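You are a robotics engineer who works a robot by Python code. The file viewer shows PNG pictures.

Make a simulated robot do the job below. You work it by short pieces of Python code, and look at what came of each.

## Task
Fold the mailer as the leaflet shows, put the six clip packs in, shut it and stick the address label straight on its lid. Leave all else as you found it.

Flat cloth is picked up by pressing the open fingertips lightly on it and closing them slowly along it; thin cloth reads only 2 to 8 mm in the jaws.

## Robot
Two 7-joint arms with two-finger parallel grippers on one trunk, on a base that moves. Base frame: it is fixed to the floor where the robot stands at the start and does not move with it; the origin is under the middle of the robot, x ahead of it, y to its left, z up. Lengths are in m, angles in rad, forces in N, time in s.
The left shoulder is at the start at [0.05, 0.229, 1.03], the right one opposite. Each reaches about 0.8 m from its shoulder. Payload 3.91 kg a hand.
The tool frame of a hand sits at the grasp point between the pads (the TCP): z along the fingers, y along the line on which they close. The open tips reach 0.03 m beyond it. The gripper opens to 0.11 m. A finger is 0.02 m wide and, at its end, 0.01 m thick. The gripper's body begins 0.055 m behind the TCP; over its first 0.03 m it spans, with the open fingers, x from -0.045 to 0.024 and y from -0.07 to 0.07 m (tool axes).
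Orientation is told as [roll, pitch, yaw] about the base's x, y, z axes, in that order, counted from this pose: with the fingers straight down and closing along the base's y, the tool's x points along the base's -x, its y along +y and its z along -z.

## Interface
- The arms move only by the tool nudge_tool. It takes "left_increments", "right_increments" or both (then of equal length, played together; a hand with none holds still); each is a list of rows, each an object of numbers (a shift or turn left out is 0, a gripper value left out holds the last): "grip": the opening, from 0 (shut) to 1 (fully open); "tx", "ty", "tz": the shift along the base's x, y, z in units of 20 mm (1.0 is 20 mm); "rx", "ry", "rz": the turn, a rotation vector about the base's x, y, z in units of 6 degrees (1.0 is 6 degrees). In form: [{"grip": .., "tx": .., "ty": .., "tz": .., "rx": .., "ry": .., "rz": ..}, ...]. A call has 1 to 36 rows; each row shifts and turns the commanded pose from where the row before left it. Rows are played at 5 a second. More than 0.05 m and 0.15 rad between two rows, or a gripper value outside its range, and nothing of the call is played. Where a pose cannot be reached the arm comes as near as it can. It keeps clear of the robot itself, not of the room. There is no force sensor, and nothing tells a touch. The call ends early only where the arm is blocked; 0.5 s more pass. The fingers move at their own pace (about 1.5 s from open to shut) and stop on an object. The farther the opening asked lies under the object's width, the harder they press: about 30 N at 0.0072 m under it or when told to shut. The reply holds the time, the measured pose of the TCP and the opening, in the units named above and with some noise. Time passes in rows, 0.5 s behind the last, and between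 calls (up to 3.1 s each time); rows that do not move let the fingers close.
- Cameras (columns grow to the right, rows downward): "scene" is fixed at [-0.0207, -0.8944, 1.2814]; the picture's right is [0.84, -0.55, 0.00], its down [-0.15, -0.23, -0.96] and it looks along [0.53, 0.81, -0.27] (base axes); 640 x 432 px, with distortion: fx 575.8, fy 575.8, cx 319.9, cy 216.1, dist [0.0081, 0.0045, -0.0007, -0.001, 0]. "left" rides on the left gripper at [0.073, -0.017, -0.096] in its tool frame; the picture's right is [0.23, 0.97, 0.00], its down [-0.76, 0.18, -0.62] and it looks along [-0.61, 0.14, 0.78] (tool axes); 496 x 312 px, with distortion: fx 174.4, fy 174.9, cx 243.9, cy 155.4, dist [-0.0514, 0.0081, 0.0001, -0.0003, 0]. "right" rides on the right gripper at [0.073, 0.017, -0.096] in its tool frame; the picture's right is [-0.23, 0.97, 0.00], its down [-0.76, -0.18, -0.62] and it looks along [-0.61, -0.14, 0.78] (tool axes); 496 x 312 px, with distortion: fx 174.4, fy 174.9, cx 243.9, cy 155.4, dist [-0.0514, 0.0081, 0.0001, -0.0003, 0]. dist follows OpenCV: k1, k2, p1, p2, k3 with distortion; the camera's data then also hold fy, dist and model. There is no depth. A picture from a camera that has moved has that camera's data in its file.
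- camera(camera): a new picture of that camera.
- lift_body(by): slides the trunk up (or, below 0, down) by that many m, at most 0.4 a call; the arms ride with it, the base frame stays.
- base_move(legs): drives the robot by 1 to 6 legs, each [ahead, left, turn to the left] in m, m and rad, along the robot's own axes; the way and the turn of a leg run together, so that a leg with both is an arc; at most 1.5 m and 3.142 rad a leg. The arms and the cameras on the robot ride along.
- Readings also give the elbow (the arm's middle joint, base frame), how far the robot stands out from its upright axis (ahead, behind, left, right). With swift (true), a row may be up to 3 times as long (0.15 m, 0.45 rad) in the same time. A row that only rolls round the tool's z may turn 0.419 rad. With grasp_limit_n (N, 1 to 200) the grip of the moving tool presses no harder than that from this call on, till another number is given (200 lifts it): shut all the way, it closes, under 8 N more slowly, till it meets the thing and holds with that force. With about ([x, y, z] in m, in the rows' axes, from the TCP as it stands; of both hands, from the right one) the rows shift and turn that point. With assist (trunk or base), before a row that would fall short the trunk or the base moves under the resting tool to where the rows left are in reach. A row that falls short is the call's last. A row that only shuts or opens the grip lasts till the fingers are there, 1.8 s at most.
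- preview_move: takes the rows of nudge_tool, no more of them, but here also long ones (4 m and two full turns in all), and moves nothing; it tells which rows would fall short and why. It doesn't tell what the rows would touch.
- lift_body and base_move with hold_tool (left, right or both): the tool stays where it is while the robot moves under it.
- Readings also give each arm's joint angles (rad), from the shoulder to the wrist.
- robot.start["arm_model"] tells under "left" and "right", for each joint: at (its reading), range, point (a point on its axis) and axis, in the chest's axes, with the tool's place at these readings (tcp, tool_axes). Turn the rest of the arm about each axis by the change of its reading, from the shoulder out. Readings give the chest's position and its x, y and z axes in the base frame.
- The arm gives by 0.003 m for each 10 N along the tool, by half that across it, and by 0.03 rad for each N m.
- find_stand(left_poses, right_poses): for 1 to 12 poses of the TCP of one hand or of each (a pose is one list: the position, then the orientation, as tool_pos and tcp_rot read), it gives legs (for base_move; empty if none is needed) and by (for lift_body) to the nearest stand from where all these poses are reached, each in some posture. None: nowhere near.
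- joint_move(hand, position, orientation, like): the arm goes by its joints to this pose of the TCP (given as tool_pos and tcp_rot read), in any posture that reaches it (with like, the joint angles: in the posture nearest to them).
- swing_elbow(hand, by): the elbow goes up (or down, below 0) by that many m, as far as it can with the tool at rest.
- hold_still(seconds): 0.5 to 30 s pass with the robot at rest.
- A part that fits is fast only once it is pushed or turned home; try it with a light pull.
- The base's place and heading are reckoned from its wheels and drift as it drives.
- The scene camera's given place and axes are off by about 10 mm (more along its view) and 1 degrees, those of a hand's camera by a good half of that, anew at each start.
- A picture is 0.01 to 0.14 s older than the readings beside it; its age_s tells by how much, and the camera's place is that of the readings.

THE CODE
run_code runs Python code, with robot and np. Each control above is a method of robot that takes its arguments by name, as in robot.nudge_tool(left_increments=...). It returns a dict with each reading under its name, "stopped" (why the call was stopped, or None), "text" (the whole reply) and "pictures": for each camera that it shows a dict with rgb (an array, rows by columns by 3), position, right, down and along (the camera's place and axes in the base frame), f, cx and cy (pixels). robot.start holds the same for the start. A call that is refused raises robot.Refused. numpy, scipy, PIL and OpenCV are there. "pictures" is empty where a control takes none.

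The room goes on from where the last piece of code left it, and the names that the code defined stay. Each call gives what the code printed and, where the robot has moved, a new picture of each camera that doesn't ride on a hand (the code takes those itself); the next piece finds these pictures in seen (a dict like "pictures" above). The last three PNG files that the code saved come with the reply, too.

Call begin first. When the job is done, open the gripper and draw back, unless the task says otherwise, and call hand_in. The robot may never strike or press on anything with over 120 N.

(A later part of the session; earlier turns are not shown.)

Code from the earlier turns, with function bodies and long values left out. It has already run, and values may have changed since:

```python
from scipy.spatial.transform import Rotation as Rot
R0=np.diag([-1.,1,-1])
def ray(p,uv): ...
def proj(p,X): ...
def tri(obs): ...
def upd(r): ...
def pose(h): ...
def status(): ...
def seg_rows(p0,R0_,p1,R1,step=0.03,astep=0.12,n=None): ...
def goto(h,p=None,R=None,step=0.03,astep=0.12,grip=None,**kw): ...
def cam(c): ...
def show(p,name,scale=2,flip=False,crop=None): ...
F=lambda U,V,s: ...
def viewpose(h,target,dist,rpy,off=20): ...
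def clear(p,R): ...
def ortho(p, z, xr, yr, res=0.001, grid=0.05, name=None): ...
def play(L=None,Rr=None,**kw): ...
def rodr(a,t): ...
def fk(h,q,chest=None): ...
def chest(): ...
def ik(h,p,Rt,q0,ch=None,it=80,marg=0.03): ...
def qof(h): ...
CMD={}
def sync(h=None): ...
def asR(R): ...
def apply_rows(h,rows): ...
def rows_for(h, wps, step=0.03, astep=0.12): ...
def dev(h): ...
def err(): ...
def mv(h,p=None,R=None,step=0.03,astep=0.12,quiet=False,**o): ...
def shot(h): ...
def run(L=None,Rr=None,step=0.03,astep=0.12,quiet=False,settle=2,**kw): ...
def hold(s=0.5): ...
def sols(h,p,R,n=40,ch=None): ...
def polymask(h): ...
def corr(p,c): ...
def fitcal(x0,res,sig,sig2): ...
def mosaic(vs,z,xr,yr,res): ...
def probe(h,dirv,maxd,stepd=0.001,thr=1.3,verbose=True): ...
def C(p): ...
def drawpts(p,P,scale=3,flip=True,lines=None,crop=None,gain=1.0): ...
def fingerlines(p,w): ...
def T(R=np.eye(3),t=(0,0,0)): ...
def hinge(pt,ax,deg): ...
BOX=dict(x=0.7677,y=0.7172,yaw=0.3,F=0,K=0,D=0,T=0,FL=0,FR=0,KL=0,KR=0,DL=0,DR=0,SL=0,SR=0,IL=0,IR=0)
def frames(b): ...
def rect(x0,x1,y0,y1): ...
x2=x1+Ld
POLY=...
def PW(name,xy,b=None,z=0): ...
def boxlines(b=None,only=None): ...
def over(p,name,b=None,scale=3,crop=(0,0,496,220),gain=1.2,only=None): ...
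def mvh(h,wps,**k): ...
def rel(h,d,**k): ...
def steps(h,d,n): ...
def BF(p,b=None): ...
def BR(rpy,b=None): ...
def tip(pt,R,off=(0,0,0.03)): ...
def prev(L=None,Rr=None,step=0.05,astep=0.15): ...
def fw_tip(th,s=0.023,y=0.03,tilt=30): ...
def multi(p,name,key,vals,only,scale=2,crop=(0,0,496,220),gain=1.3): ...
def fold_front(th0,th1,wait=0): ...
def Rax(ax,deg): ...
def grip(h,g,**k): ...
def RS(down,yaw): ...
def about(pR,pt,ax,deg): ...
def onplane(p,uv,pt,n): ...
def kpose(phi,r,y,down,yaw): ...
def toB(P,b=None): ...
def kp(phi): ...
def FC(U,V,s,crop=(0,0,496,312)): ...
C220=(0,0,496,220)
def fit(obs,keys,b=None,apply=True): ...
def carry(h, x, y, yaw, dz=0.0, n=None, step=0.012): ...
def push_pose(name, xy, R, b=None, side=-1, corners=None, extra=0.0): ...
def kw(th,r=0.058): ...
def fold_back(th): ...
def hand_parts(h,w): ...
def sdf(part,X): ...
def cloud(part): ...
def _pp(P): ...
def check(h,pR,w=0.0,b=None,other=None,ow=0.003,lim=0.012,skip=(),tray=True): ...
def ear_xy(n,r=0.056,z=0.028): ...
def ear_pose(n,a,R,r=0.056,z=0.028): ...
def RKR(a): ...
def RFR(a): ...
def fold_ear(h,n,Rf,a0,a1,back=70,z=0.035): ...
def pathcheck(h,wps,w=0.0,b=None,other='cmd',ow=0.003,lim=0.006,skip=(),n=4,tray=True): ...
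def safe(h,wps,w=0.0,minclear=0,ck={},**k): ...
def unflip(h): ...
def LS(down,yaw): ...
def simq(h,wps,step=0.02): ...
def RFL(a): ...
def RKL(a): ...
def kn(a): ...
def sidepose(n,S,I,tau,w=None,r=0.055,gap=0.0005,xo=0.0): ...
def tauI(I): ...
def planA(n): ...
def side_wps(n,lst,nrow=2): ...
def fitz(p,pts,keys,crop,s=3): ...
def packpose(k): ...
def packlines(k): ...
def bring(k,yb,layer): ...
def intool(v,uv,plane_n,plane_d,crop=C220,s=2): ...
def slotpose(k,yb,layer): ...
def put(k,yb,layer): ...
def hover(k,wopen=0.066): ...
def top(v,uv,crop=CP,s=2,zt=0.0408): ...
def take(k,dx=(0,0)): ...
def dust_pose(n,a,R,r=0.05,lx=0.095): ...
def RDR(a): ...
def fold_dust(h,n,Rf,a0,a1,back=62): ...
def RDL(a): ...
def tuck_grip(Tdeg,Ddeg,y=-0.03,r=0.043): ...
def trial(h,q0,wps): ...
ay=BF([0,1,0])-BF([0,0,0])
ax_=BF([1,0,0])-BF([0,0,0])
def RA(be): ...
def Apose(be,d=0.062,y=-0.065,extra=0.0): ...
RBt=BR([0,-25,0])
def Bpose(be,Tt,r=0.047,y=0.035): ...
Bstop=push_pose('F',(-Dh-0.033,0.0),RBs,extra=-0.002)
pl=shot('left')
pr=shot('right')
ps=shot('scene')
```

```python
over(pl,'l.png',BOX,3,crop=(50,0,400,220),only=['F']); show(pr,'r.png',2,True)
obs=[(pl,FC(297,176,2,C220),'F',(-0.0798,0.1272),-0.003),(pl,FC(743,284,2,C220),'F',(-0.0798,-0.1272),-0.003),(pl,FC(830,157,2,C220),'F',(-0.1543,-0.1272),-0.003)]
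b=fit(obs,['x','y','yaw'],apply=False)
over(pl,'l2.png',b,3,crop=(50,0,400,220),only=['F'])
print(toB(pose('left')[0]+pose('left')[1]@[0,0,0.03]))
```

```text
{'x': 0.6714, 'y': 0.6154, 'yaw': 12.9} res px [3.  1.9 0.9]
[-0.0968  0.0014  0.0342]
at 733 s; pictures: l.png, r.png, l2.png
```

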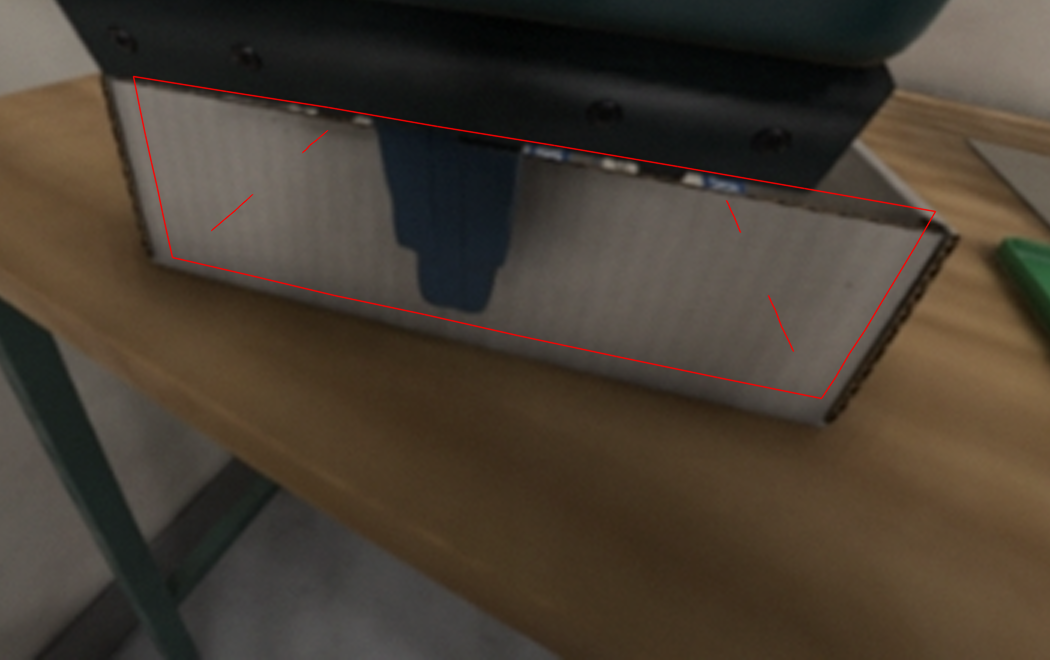

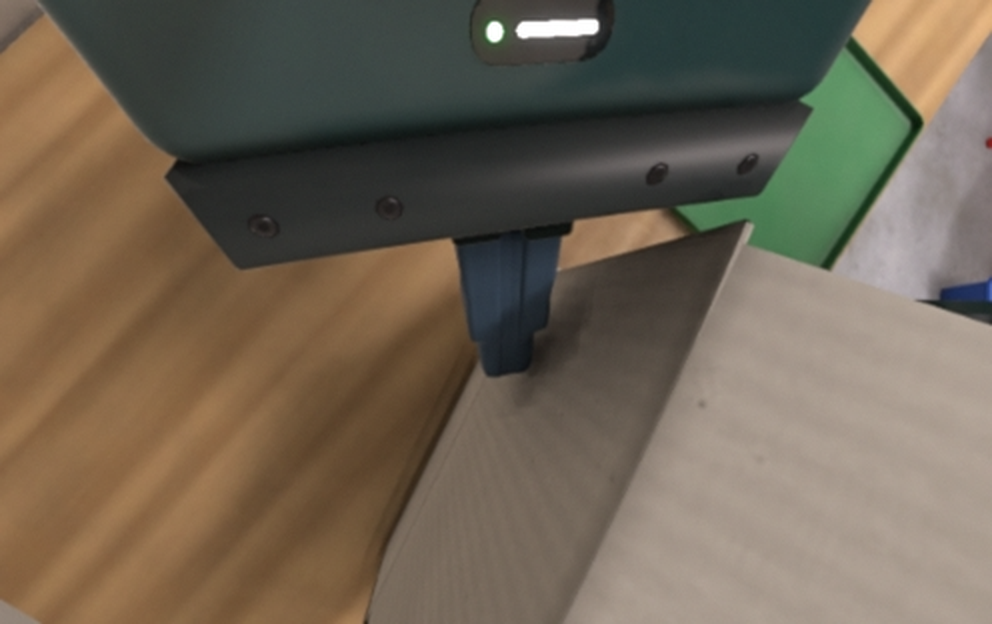

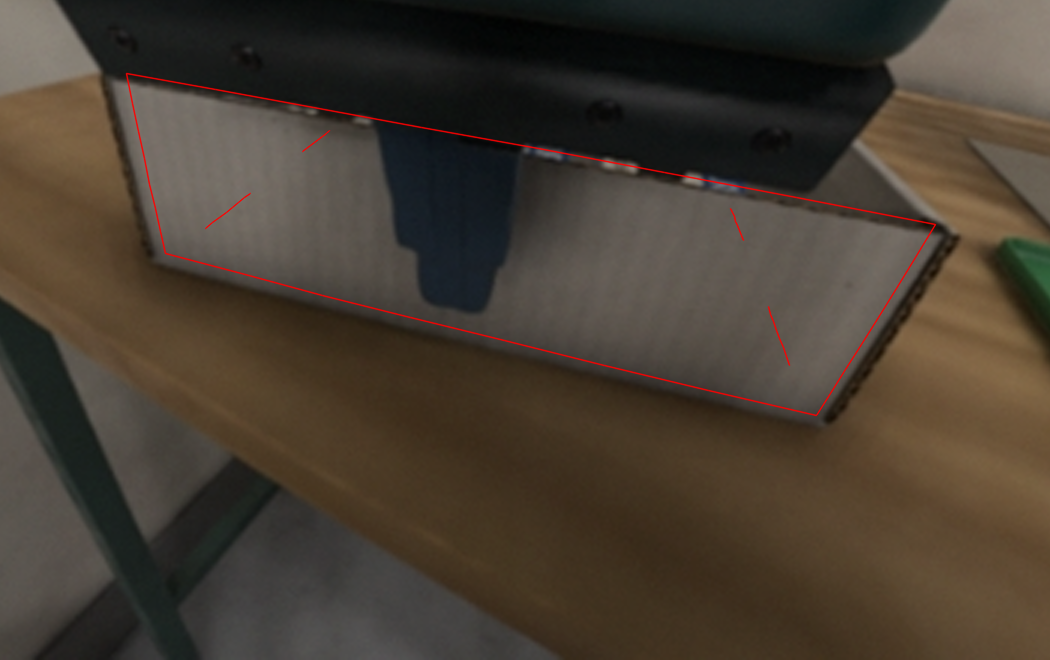

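```python
BOX.update(x=b['x'],y=b['y'],yaw=b['yaw'])
obs=[(pr,F(750,224,2),'D',(x2,-0.115),-0.003)]
b=fit(obs,['D'],apply=False)
over(pr,'r.png',b,3,crop=(100,60,496,312))
show(ps,'s.png',10,False,(200,125,300,245))
for be in [90,80,70,60,50,40,30]:
    bb=dict(BOX,D=90-be)
    print(be,[toB(PW('DR',xy,bb,-0.003)).round(3) for xy in POLY['DR'][:4]])
```

```text
{'D': 5.8} res px [8.4]
90 [array([ 0.08 , -0.118,  0.078]), array([ 0.06 , -0.119,  0.085]), array([ 0.035, -0.12 ,  0.109]), array([ 0.013, -0.12 ,  0.145])]
80 [array([ 0.08 , -0.118,  0.078]), array([ 0.059, -0.119,  0.081]), array([ 0.03 , -0.12 ,  0.101]), array([ 0.002, -0.12 ,  0.132])]
70 [array([ 0.08 , -0.118,  0.078]), array([ 0.058, -0.119,  0.078]), array([ 0.027, -0.12 ,  0.092]), array([-0.006, -0.12 ,  0.118])]
60 [array([ 0.079, -0.118,  0.078]), array([ 0.059, -0.119,  0.074]), array([ 0.025, -0.12 ,  0.082]), array([-0.012, -0.12 ,  0.102])]
50 [array([ 0.079, -0.118,  0.078]), array([ 0.059, -0.119,  0.07 ]), array([ 0.025, -0.12 ,  0.073]), array([-0.015, -0.12 ,  0.086])]
40 [array([ 0.079, -0.118,  0.078]), array([ 0.061, -0.119,  0.067]), array([ 0.026, -0.12 ,  0.063]), array([-0.015, -0.12 ,  0.069])]
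30 [array([ 0.079, -0.118,  0.078]), array([ 0.063, -0.119,  0.064]), array([ 0.03 , -0.12 ,  0.054]), array([-0.013, -0.12 ,  0.053])]
at 733 s; pictures: r.png, s.png
```

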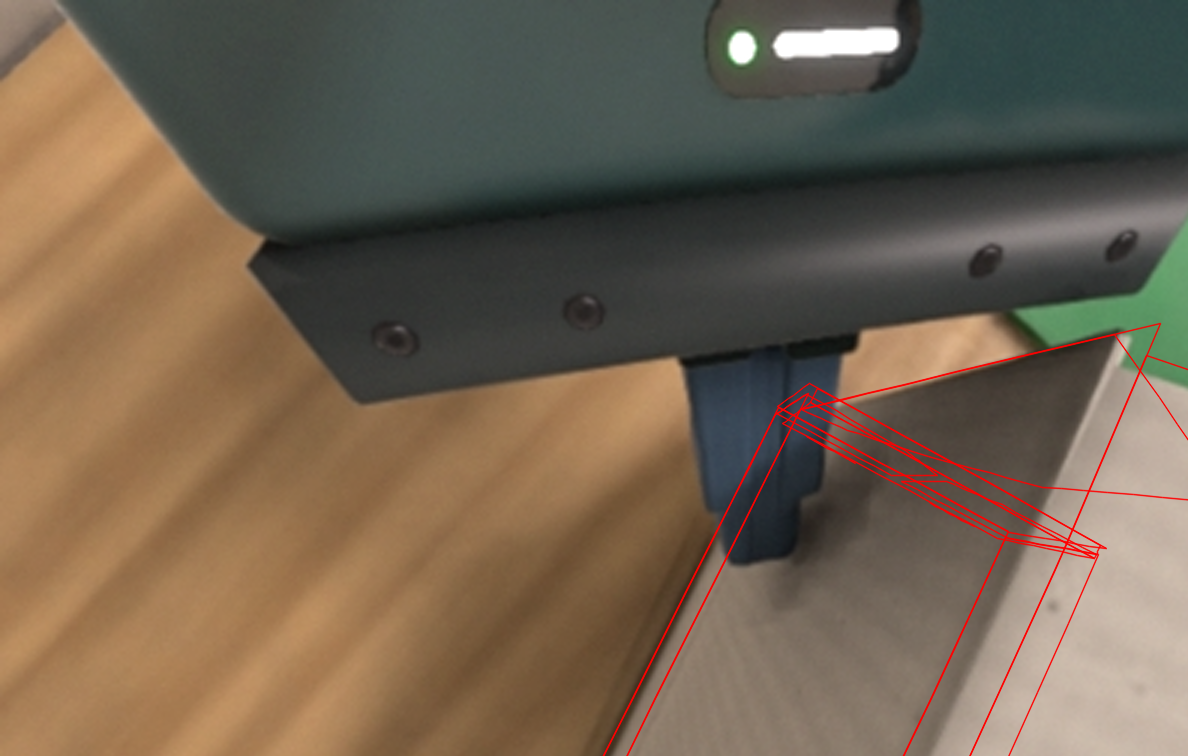

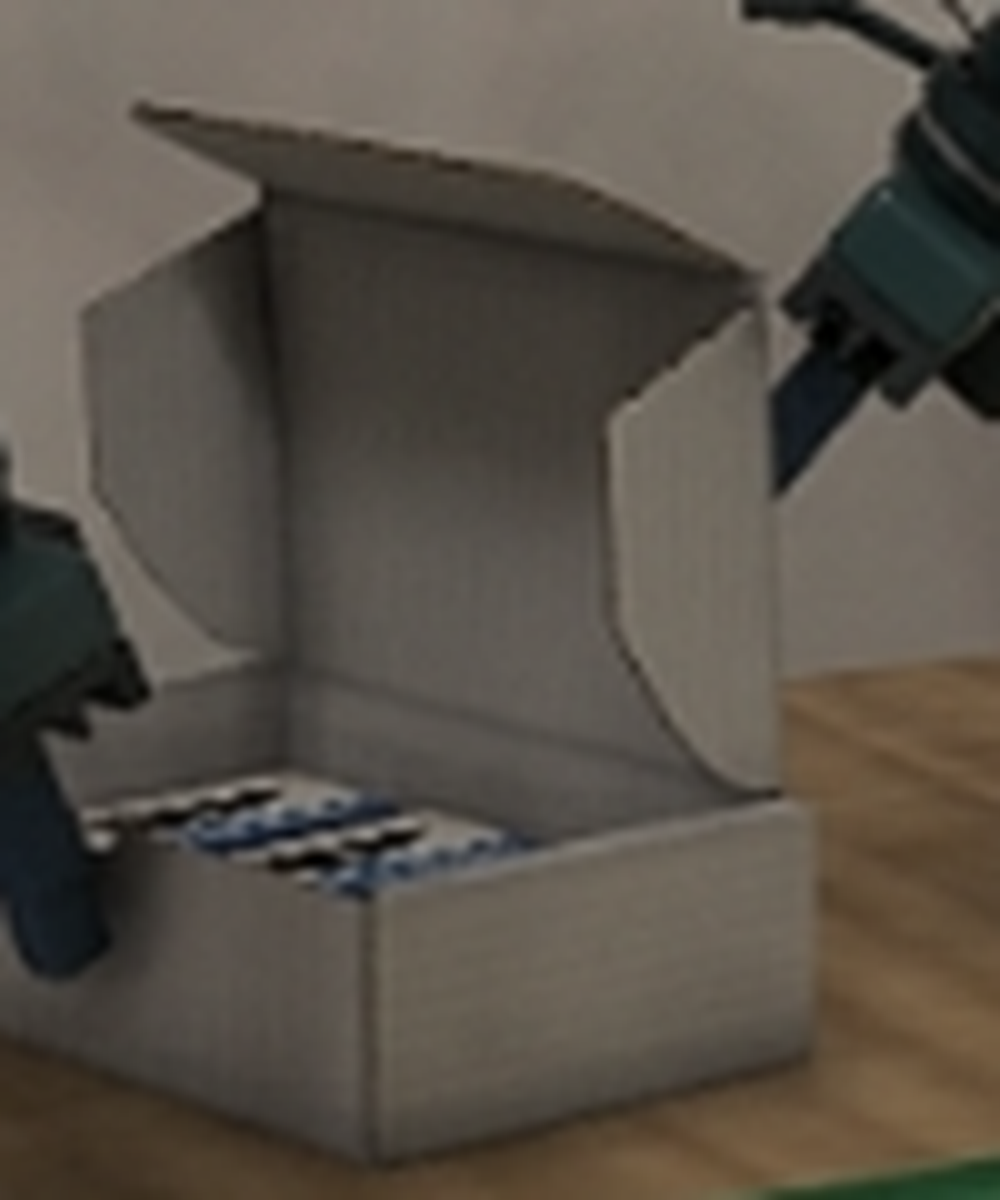

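```python
BOX['D']=6
def upax():
    global ax_,ay
    ax_=Rax('z',BOX['yaw'])[:,0]; ay=Rax('z',BOX['yaw'])[:,1]
upax()
RBs=BR([0,-22,0])
Bst=push_pose('F',(-0.0798-0.034,-0.02),RBs,extra=-0.002)
print(toB(Bst[0]),toB(CMD['left'][0]))
simq('left',[(Bst[0],RBs)])
print(check('left',Bst,w=0.1,other=CMD['right']))
for be in (70,60,55,50): print(be,check('left',Bst,w=0.1,b=dict(BOX,D=90-be),other=Apose(be)))
```

```text
[-0.1042 -0.02    0.0621] [-0.1037 -0.0052  0.0611]
[ 0.79  0.6  -1.59  2.09 -2.74  1.42 -1.76] e0 elb [0.36 0.82 1.08] wr [0.5  0.56 1.04]
{}
70 {}
60 {}
55 {}
50 {'hous-T': 12}
at 733 s; pictures: none, as the robot has not moved
```

```python
mvh('left',[(Bst[0]-0.003*ax_,RBs)],step=0.006); grip('left',0.9); mvh('left',[(Bst[0]+0.001*ax_,RBs)],step=0.002)
mvh('right',[Apose(b) for b in (76,72,68,64,60)],step=0.004)
BOX['D']=22
pl=shot('left'); pr=shot('right'); ps=shot('scene')
over(pl,'l.png',BOX,2); over(pr,'r.png',BOX,2,crop=(0,0,496,312)); show(ps,'s.png',8,False,(175,120,325,250))
```

```text
L [0.5698 0.5726 0.8659] dev [-1.5  0.6  0.8] [ 0.1 -0.2  0.2] w 0.0 | R [0.7835 0.5601 0.966 ] dev [ 2.5 -0.  -0.9] [-0.1 -0.1 -0.3] w 0.0001 |  elbL y 0.8189
left width 0.0996
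L [0.5739 0.5732 0.8659] dev [-1.3  0.3  0.8] [ 0.1 -0.2  0.3] w 0.0996 | R [0.7835 0.5601 0.966 ] dev [ 2.5 -0.  -0.9] [-0.  -0.1 -0.1] w 0.0001 |  elbL y 0.8192
L [0.5736 0.5732 0.866 ] dev [-1.6  0.3  0.9] [ 0. -0.  0.] w 0.0996 | R [0.7589 0.5531 0.9644] dev [ 3.  -1.  -0.3] [-0.  -0.1 -0.3] w 0.0001 |  elbL y 0.8203
at 739 s; pictures: scene, l.png, r.png, s.png
```

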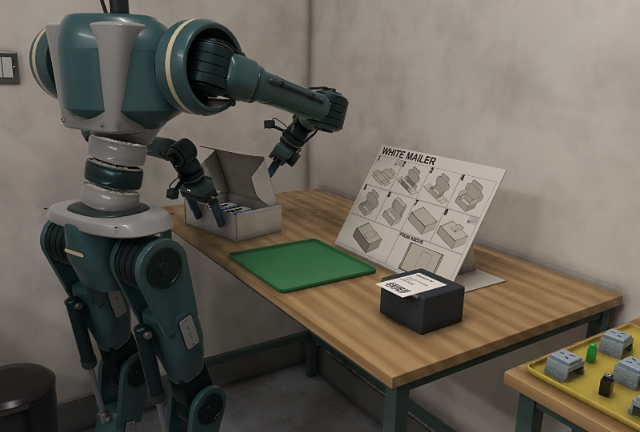

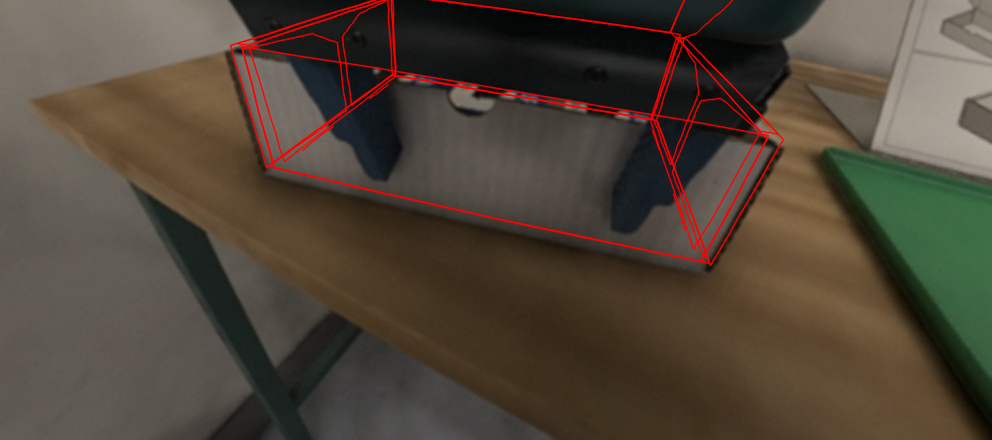

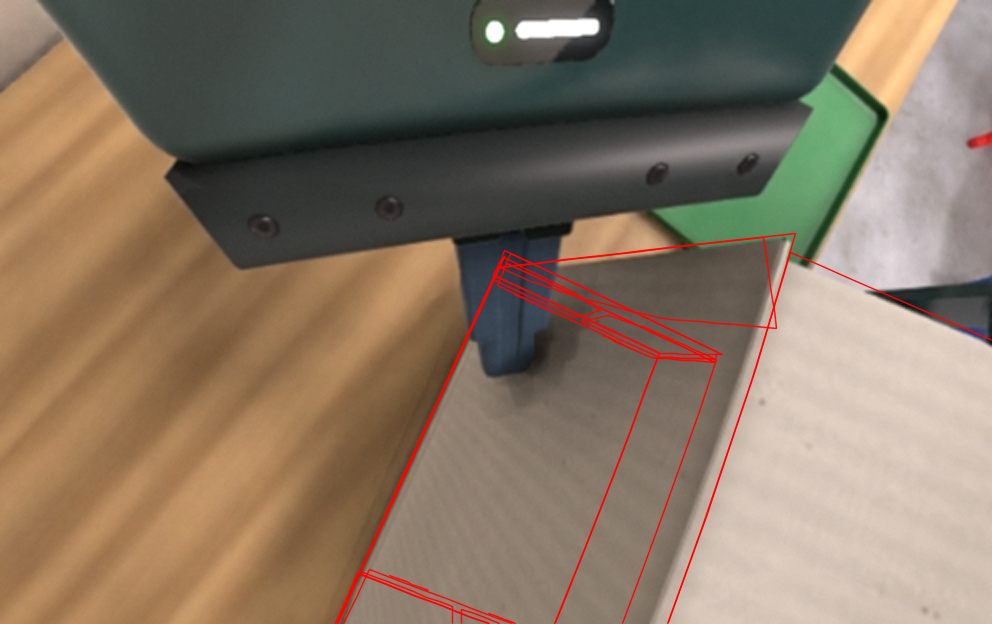

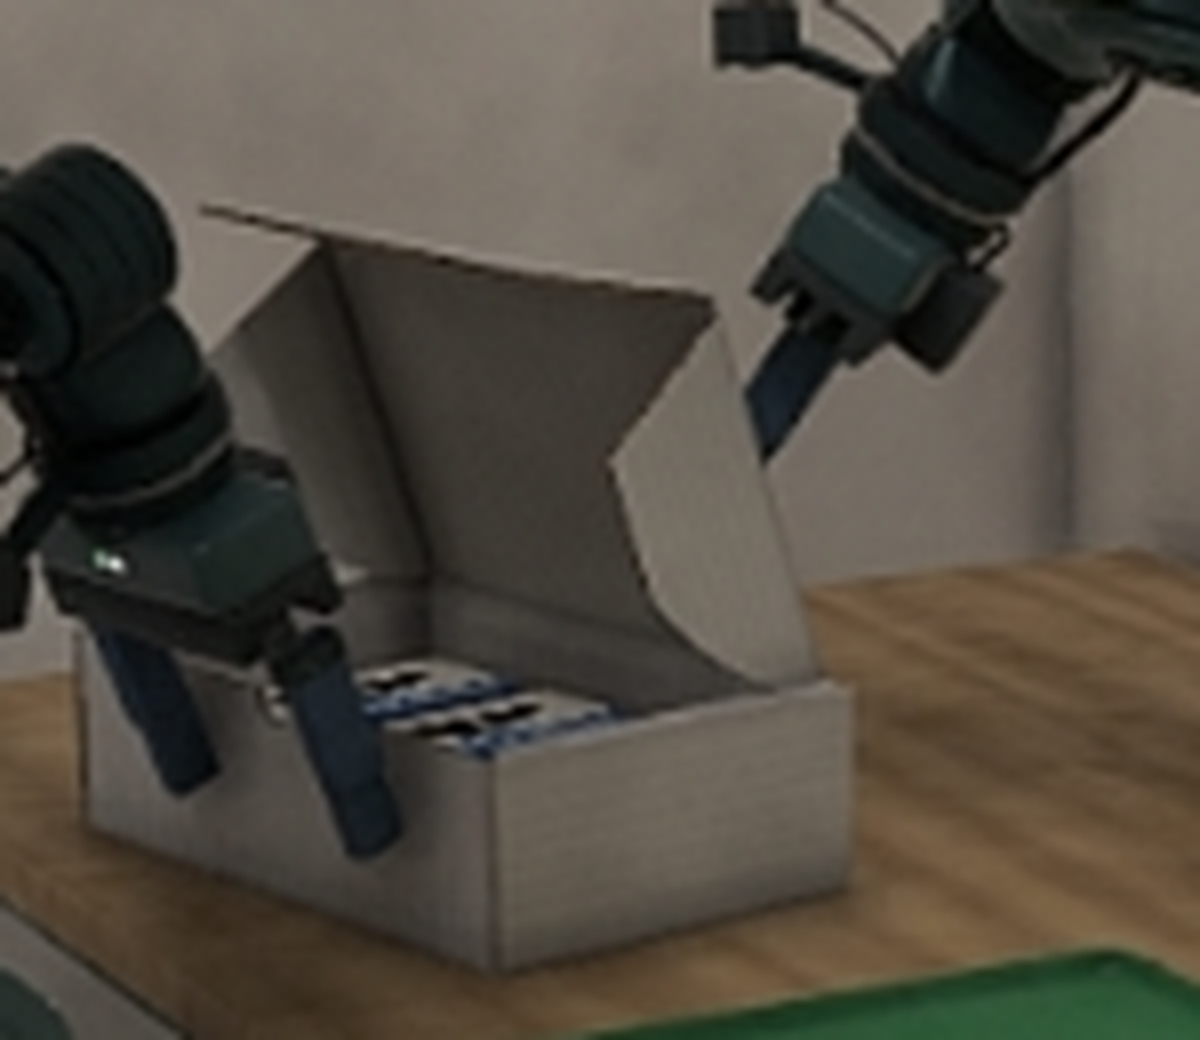

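```python
mvh('right',[Apose(b) for b in (57,54,51,48,46)],step=0.004)
BOX['D']=36
pl=shot('left'); pr=shot('right'); ps=shot('scene')
over(pl,'l.png',BOX,2); over(pr,'r.png',BOX,2,crop=(0,0,496,312)); show(ps,'s.png',8,False,(175,120,325,250))
```

```text
L [0.5736 0.5731 0.8662] dev [-1.6  0.2  1.1] [ 0. -0.  0.] w 0.0996 | R [0.7414 0.5507 0.9595] dev [ 2.4 -1.5  1.5] [ 0.3  0.  -0.4] w 0.0001 |  elbL y 0.8203
at 740 s; pictures: scene, l.png, r.png, s.png
```

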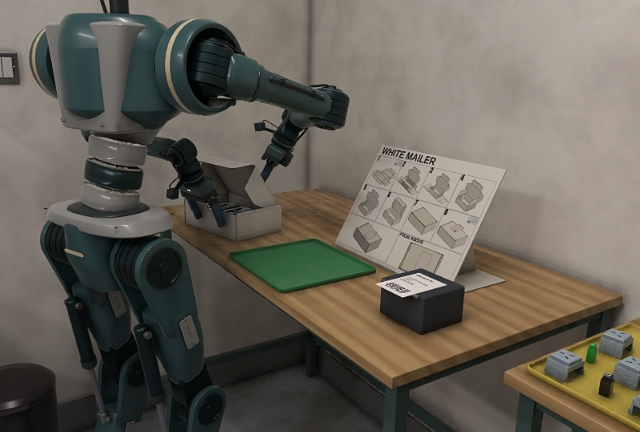

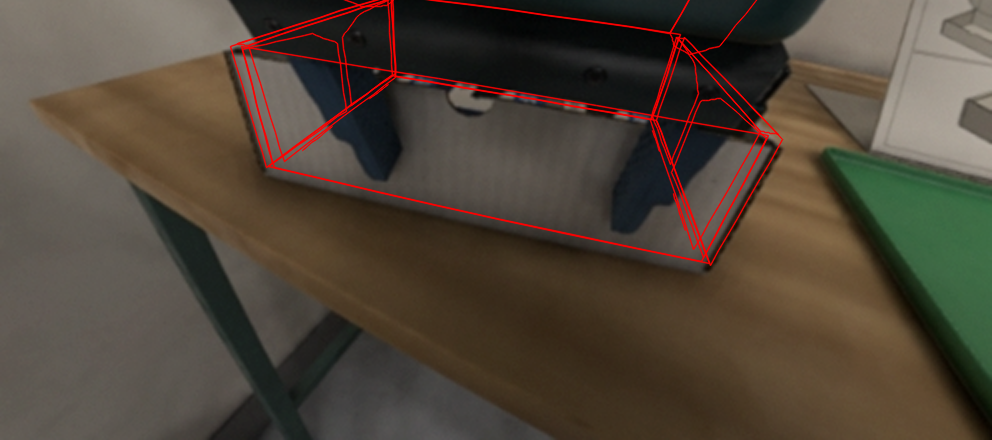

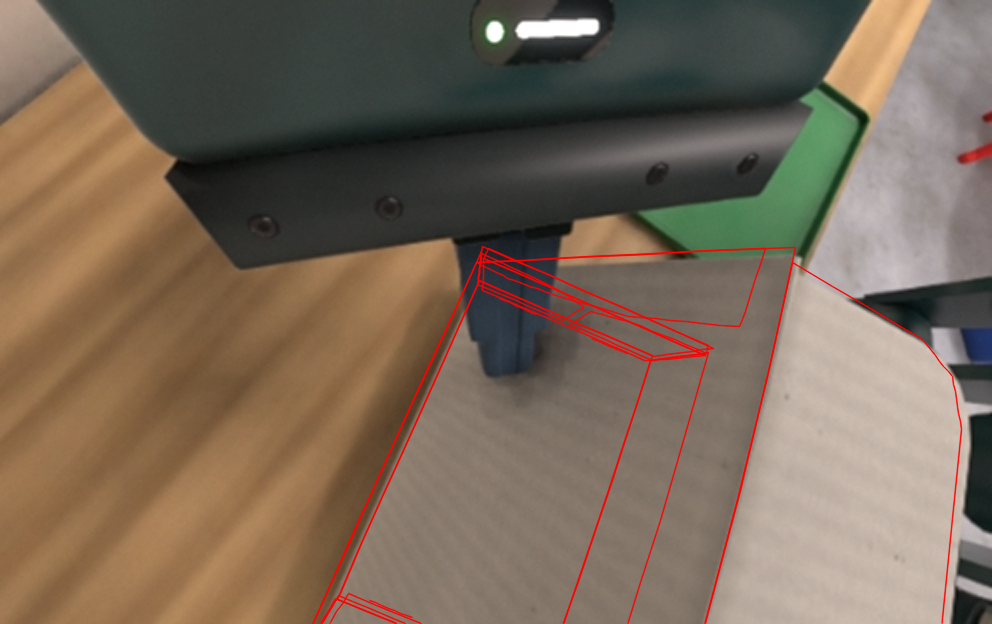

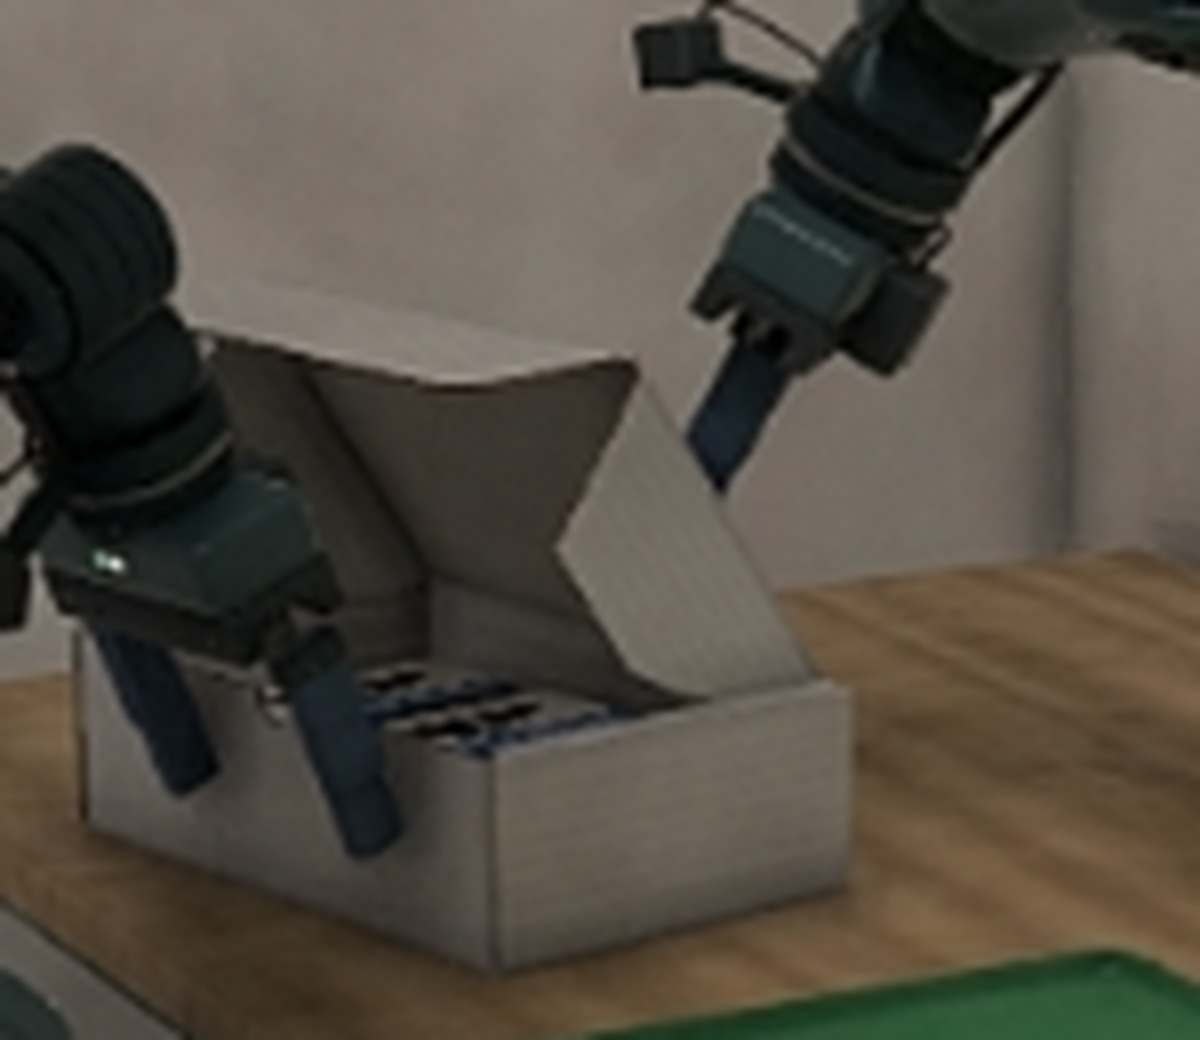

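```python
BOX['D']=37
p0=CMD['left'][0]
w=[(p0-0.03*ax_,RBs),(p0-0.045*ax_+[0,0,0.03],RBs),(BF([-0.16,0.10,0.14]),BR([0,-20,0])),(BF([-0.11,0.17,0.19]),BR([0,-15,0]))]
print(pathcheck('left',w,0.1)); simq('left',w)
for be,T_ in ((36,60),(34,85),(34,108),(22,106)):
    p,R=Bpose(be,T_); print(be,T_,toB(p).round(3),toB(p+R@[0,0,0.03]).round(3),check('left',(p,R),b=dict(BOX,D=90-be,T=T_),other=Apose(be-7)), 'tuck tip',toB(PW('T',(x2+0.072,0),dict(BOX,D=90-be,T=T_),-0.003)).round(3))
print(Rot.from_matrix(RBt@R0.T).as_euler('xyz',degrees=True))
```

```text
[]
[ 0.75  0.63 -1.62  2.17 -2.8   1.46 -1.71] e0 elb [0.35 0.82 1.07] wr [0.48 0.55 1.04]
[ 0.77  0.65 -1.61  2.29 -2.78  1.56 -1.68] e0 elb [0.35 0.83 1.08] wr [0.46 0.55 1.07]
[ 0.87  1.15 -1.51  2.48 -2.54  1.32 -1.89] e0 elb [0.25 0.9  1.17] wr [0.43 0.66 1.12]
[ 1.08  1.28 -1.38  2.31 -2.07  1.29 -2.25] e0 elb [0.23 0.91 1.22] wr [0.48 0.75 1.18]
36 60 [-0.103  0.035  0.18 ] [-0.09   0.035  0.153] {} tuck tip [-0.113 -0.     0.142]
34 85 [-0.098  0.035  0.16 ] [-0.085  0.035  0.132] {} tuck tip [-0.096  0.     0.11 ]
34 108 [-0.085  0.035  0.149] [-0.073  0.035  0.122] {} tuck tip [-0.071  0.     0.095]
22 106 [-0.094  0.035  0.117] [-0.081  0.035  0.09 ] {} tuck tip [-0.074 -0.     0.064]
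[ -0. -25.  15.]
at 740 s; pictures: none, as the robot has not moved
```

```python
mvh('left',[(p0-0.025*ax_,RBs)],step=0.008); grip('left',0)
w=[(BF([-0.14,0.03,0.10]),RBs),(BF([-0.135,0.12,0.15]),BR([0,-18,0])),(BF([-0.07,0.18,0.19]),BR([0,-15,0]))]
simq('left',w)
safe('left',w,0.0,step=0.02)
pl=shot('left'); pr=shot('right'); ps=shot('scene')
show(pl,'l.png',3,True,(80,0,420,240)); over(pl,'l2.png',BOX,3,crop=(80,0,420,240)); show(ps,'s.png',8,False,(175,120,325,250))
```

```text
L [0.551  0.5666 0.8652] dev [ 0.1 -0.7  0.1] [-0.  -0.1  0.2] w 0.0996 | R [0.7412 0.5507 0.9593] dev [ 2.2 -1.5  1.3] [ 0.3  0.2 -0.4] w 0.0001 |  elbL y 0.8196
left width 0.0002
[ 0.81  0.83 -1.58  2.33 -2.72  1.44 -1.76] e0 elb [0.32 0.86 1.11] wr [0.46 0.6  1.08]
[ 0.95  1.18 -1.47  2.4  -2.37  1.29 -2.01] e0 elb [0.25 0.9  1.19] wr [0.46 0.69 1.13]
[ 1.12  1.2  -1.37  2.16 -2.02  1.29 -2.33] e0 elb [0.25 0.91 1.21] wr [0.52 0.76 1.18]
L [0.562  0.7761 0.993 ] dev [-1.1  0.8  0. ] [-0.1 -0.2  0. ] w 0.0002 | R [0.7398 0.5522 0.9592] dev [ 0.8 -0.   1.2] [ 0.2  0.1 -0.4] w 0.0001 |  elbL y 0.9023
at 747 s; pictures: scene, l.png, l2.png, s.png
```

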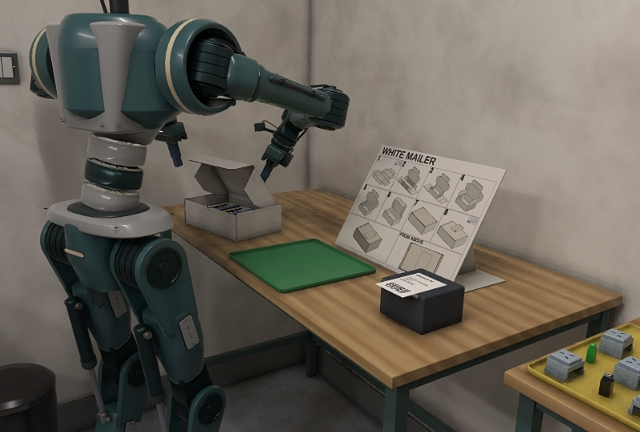

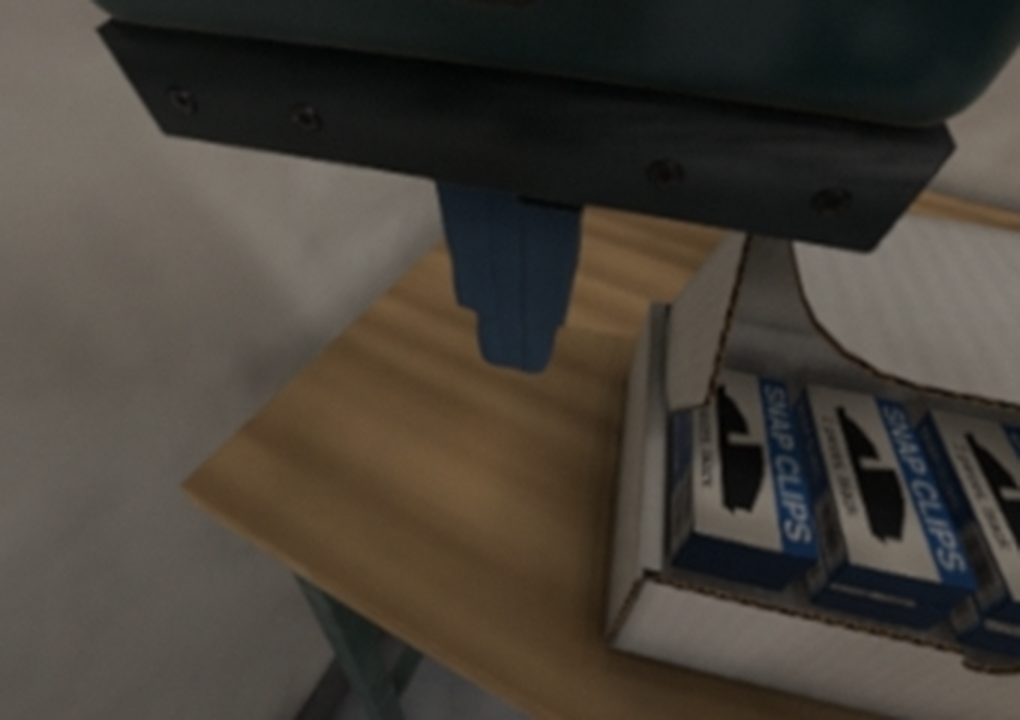

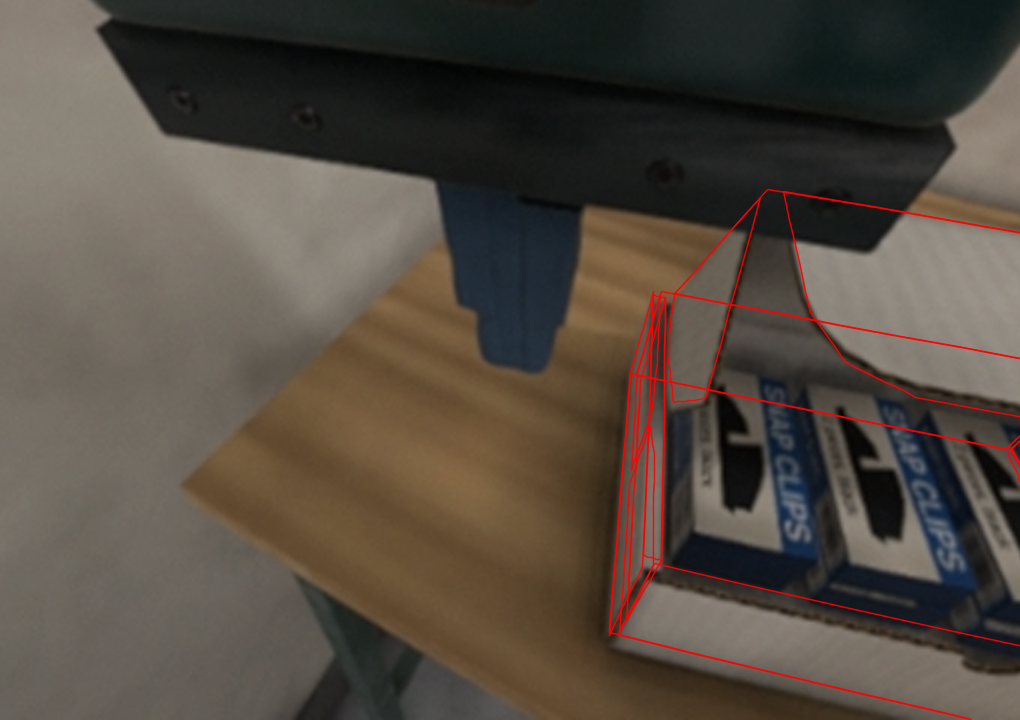

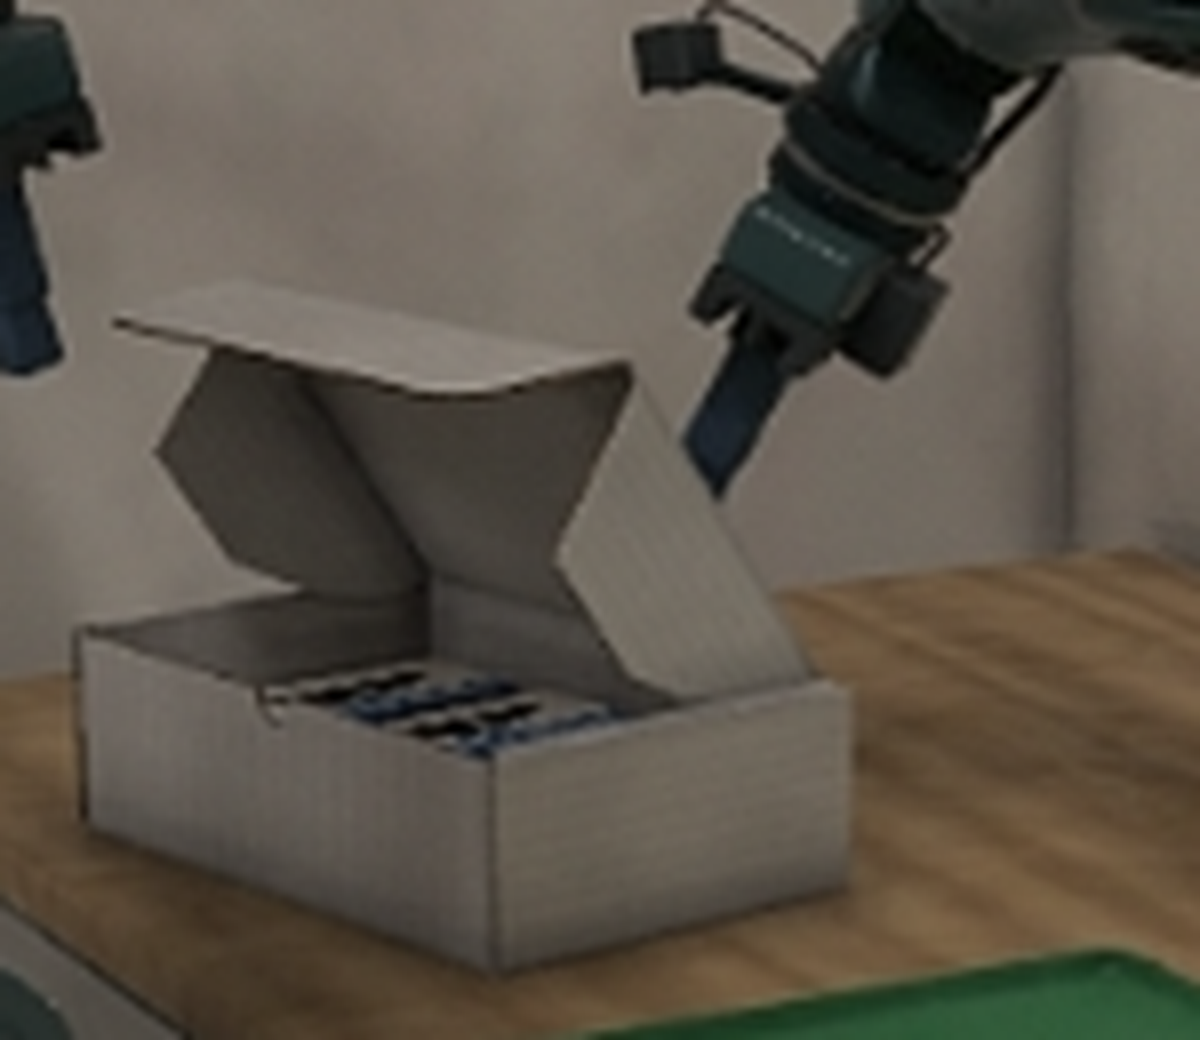

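```python
mvh('right',[Apose(b) for b in (43,40,37,34,31)],step=0.004)
BOX['D']=53
pl=shot('left'); pr=shot('right'); ps=shot('scene')
over(pl,'l.png',BOX,3,crop=(0,0,340,240)); over(pr,'r.png',BOX,2,crop=(0,0,496,312)); show(ps,'s.png',8,False,(175,120,325,250))
```

```text
L [0.5618 0.7757 0.9927] dev [-1.3  0.4 -0.3] [-0.1 -0.3  0. ] w 0.0002 | R [0.7249 0.5507 0.949 ] dev [ 1.1 -0.8  1.7] [ 0.   0.3 -0.1] w 0.0001 |  elbL y 0.9023
at 748 s; pictures: scene, l.png, r.png, s.png
```

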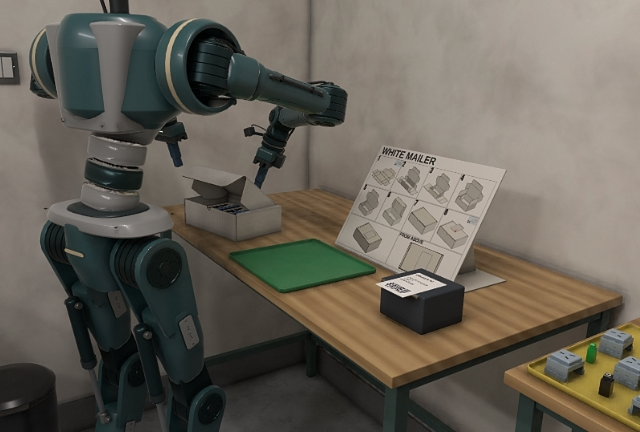

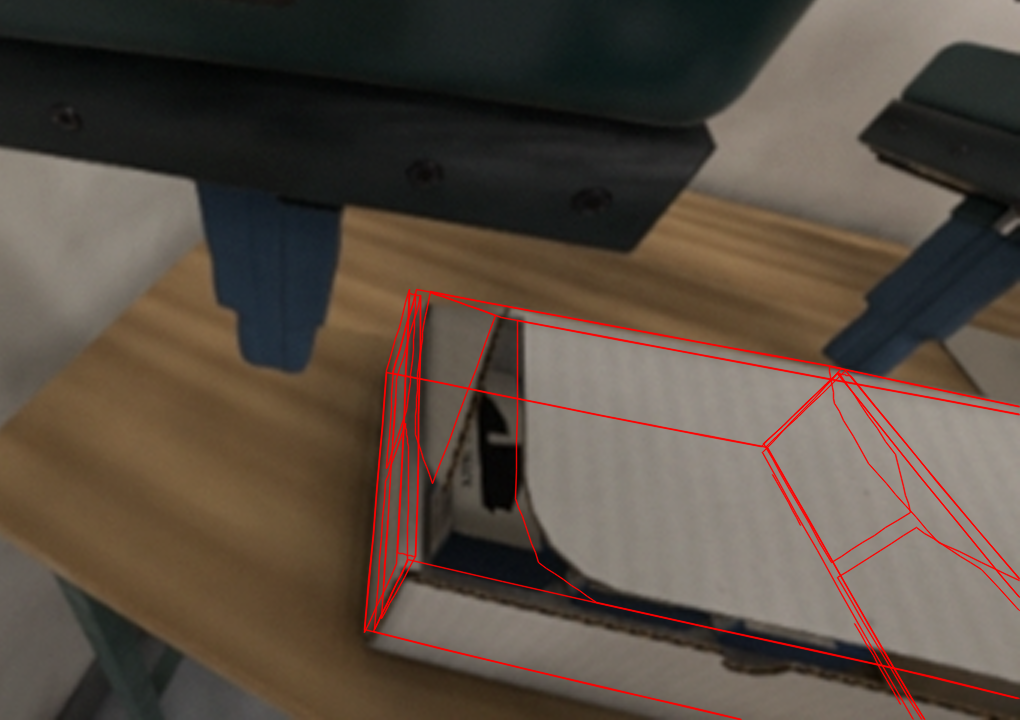

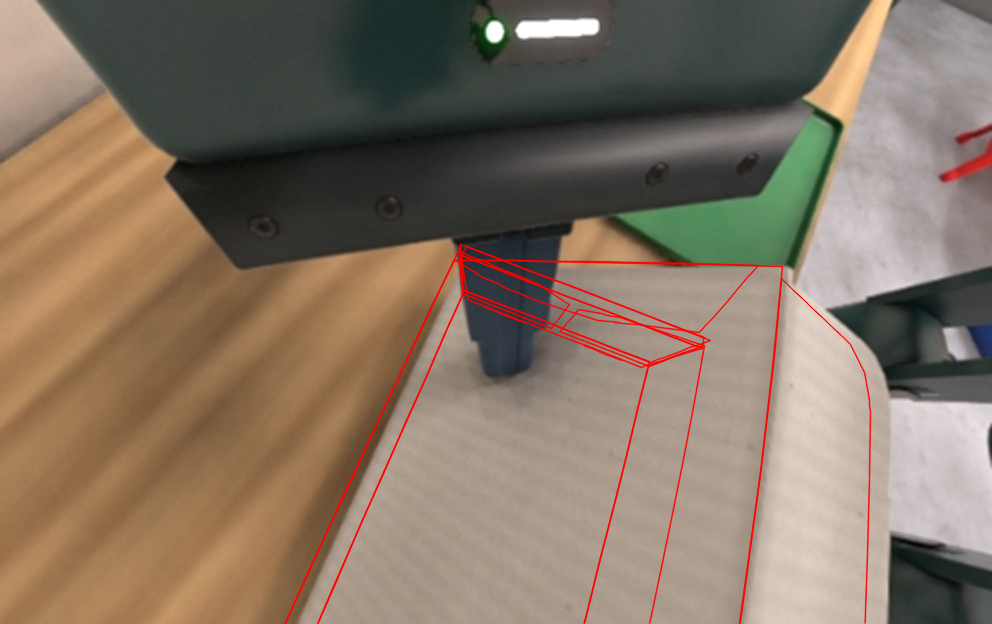

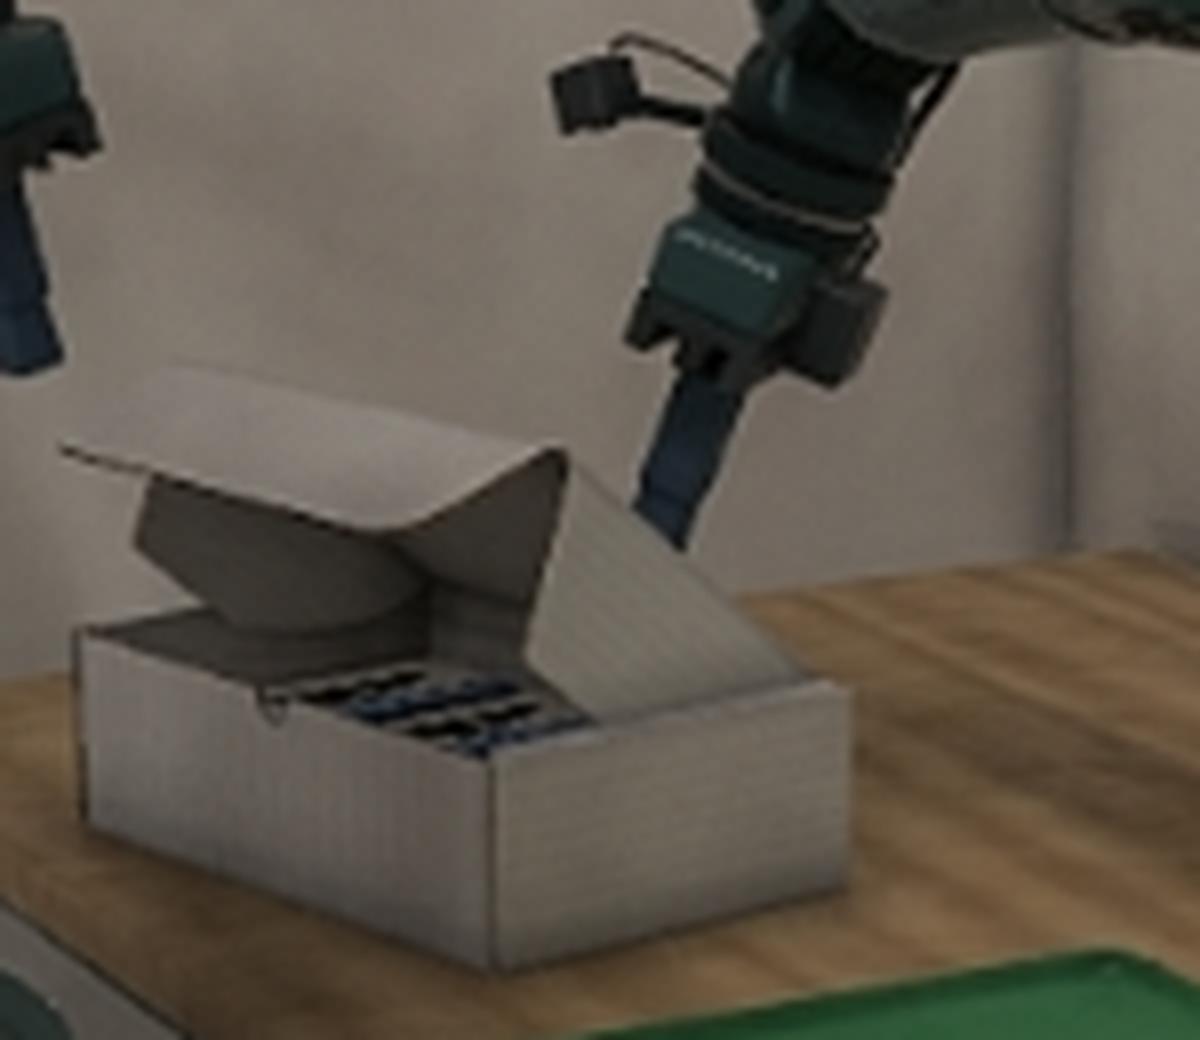

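```python
RBt=BR([0,-25,0])
pa=Bpose(37,52)[0]
w=[(BF([-0.09,0.12,0.215]),BR([0,-20,0])),(pa+[0,0,0.012],RBt),(pa,RBt)]
simq('left',w+[Bpose(37,t) for t in (70,90,108)]+[Bpose(22,106)])
safe('left',w,0.0,step=0.015)
pl=shot('left'); over(pl,'l0.png',BOX,2,crop=(0,0,496,240))
mvh('left',[Bpose(37,t) for t in (60,68,76,84,92,100)],step=0.004)
BOX['T']=96
pl=shot('left'); pr=shot('right'); ps=shot('scene')
over(pl,'l.png',BOX,2,crop=(0,0,496,240)); over(pr,'r.png',BOX,2,crop=(0,0,496,312)); show(ps,'s.png',8,False,(175,120,325,250))
```

```text
[ 1.12  1.12 -1.35  2.36 -2.14  1.4  -2.08] e0 elb [0.27 0.9  1.2 ] wr [0.49 0.7  1.2 ]
[ 1.07  0.84 -1.44  2.44 -2.4   1.58 -1.78] e0 elb [0.35 0.88 1.16] wr [0.48 0.61 1.18]
[ 1.04  0.84 -1.46  2.42 -2.45  1.55 -1.78] e0 elb [0.34 0.87 1.15] wr [0.48 0.61 1.17]
[ 1.02  0.83 -1.48  2.39 -2.49  1.52 -1.79] e0 elb [0.34 0.87 1.15] wr [0.49 0.61 1.15]
[ 1.    0.82 -1.49  2.35 -2.51  1.49 -1.8 ] e0 elb [0.34 0.87 1.14] wr [0.5  0.61 1.14]
[ 1.    0.81 -1.5   2.3  -2.52  1.46 -1.82] e0 elb [0.35 0.87 1.14] wr [0.5  0.61 1.13]
[ 0.92  0.81 -1.56  2.26 -2.64  1.39 -1.8 ] e0 elb [0.34 0.86 1.13] wr [0.49 0.61 1.09]
L [0.5621 0.6273 0.9952] dev [-0.6  0.8  1.4] [-0.1  0.2  0.4] w 0.0002 | R [0.7249 0.5509 0.9488] dev [ 1.1 -0.6  1.5] [ 0.   0.3 -0.1] w 0.0001 |  elbL y 0.8765
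L [0.579  0.6306 0.9644] dev [0.  0.4 1.3] [-0.1  0.2  0.4] w 0.0002 | R [0.7255 0.5517 0.9471] dev [ 1.7  0.2 -0.2] [ 0.1  0.3 -0.1] w 0.0001 |  elbL y 0.869
at 754 s; pictures: scene, l.png, r.png, s.png
```

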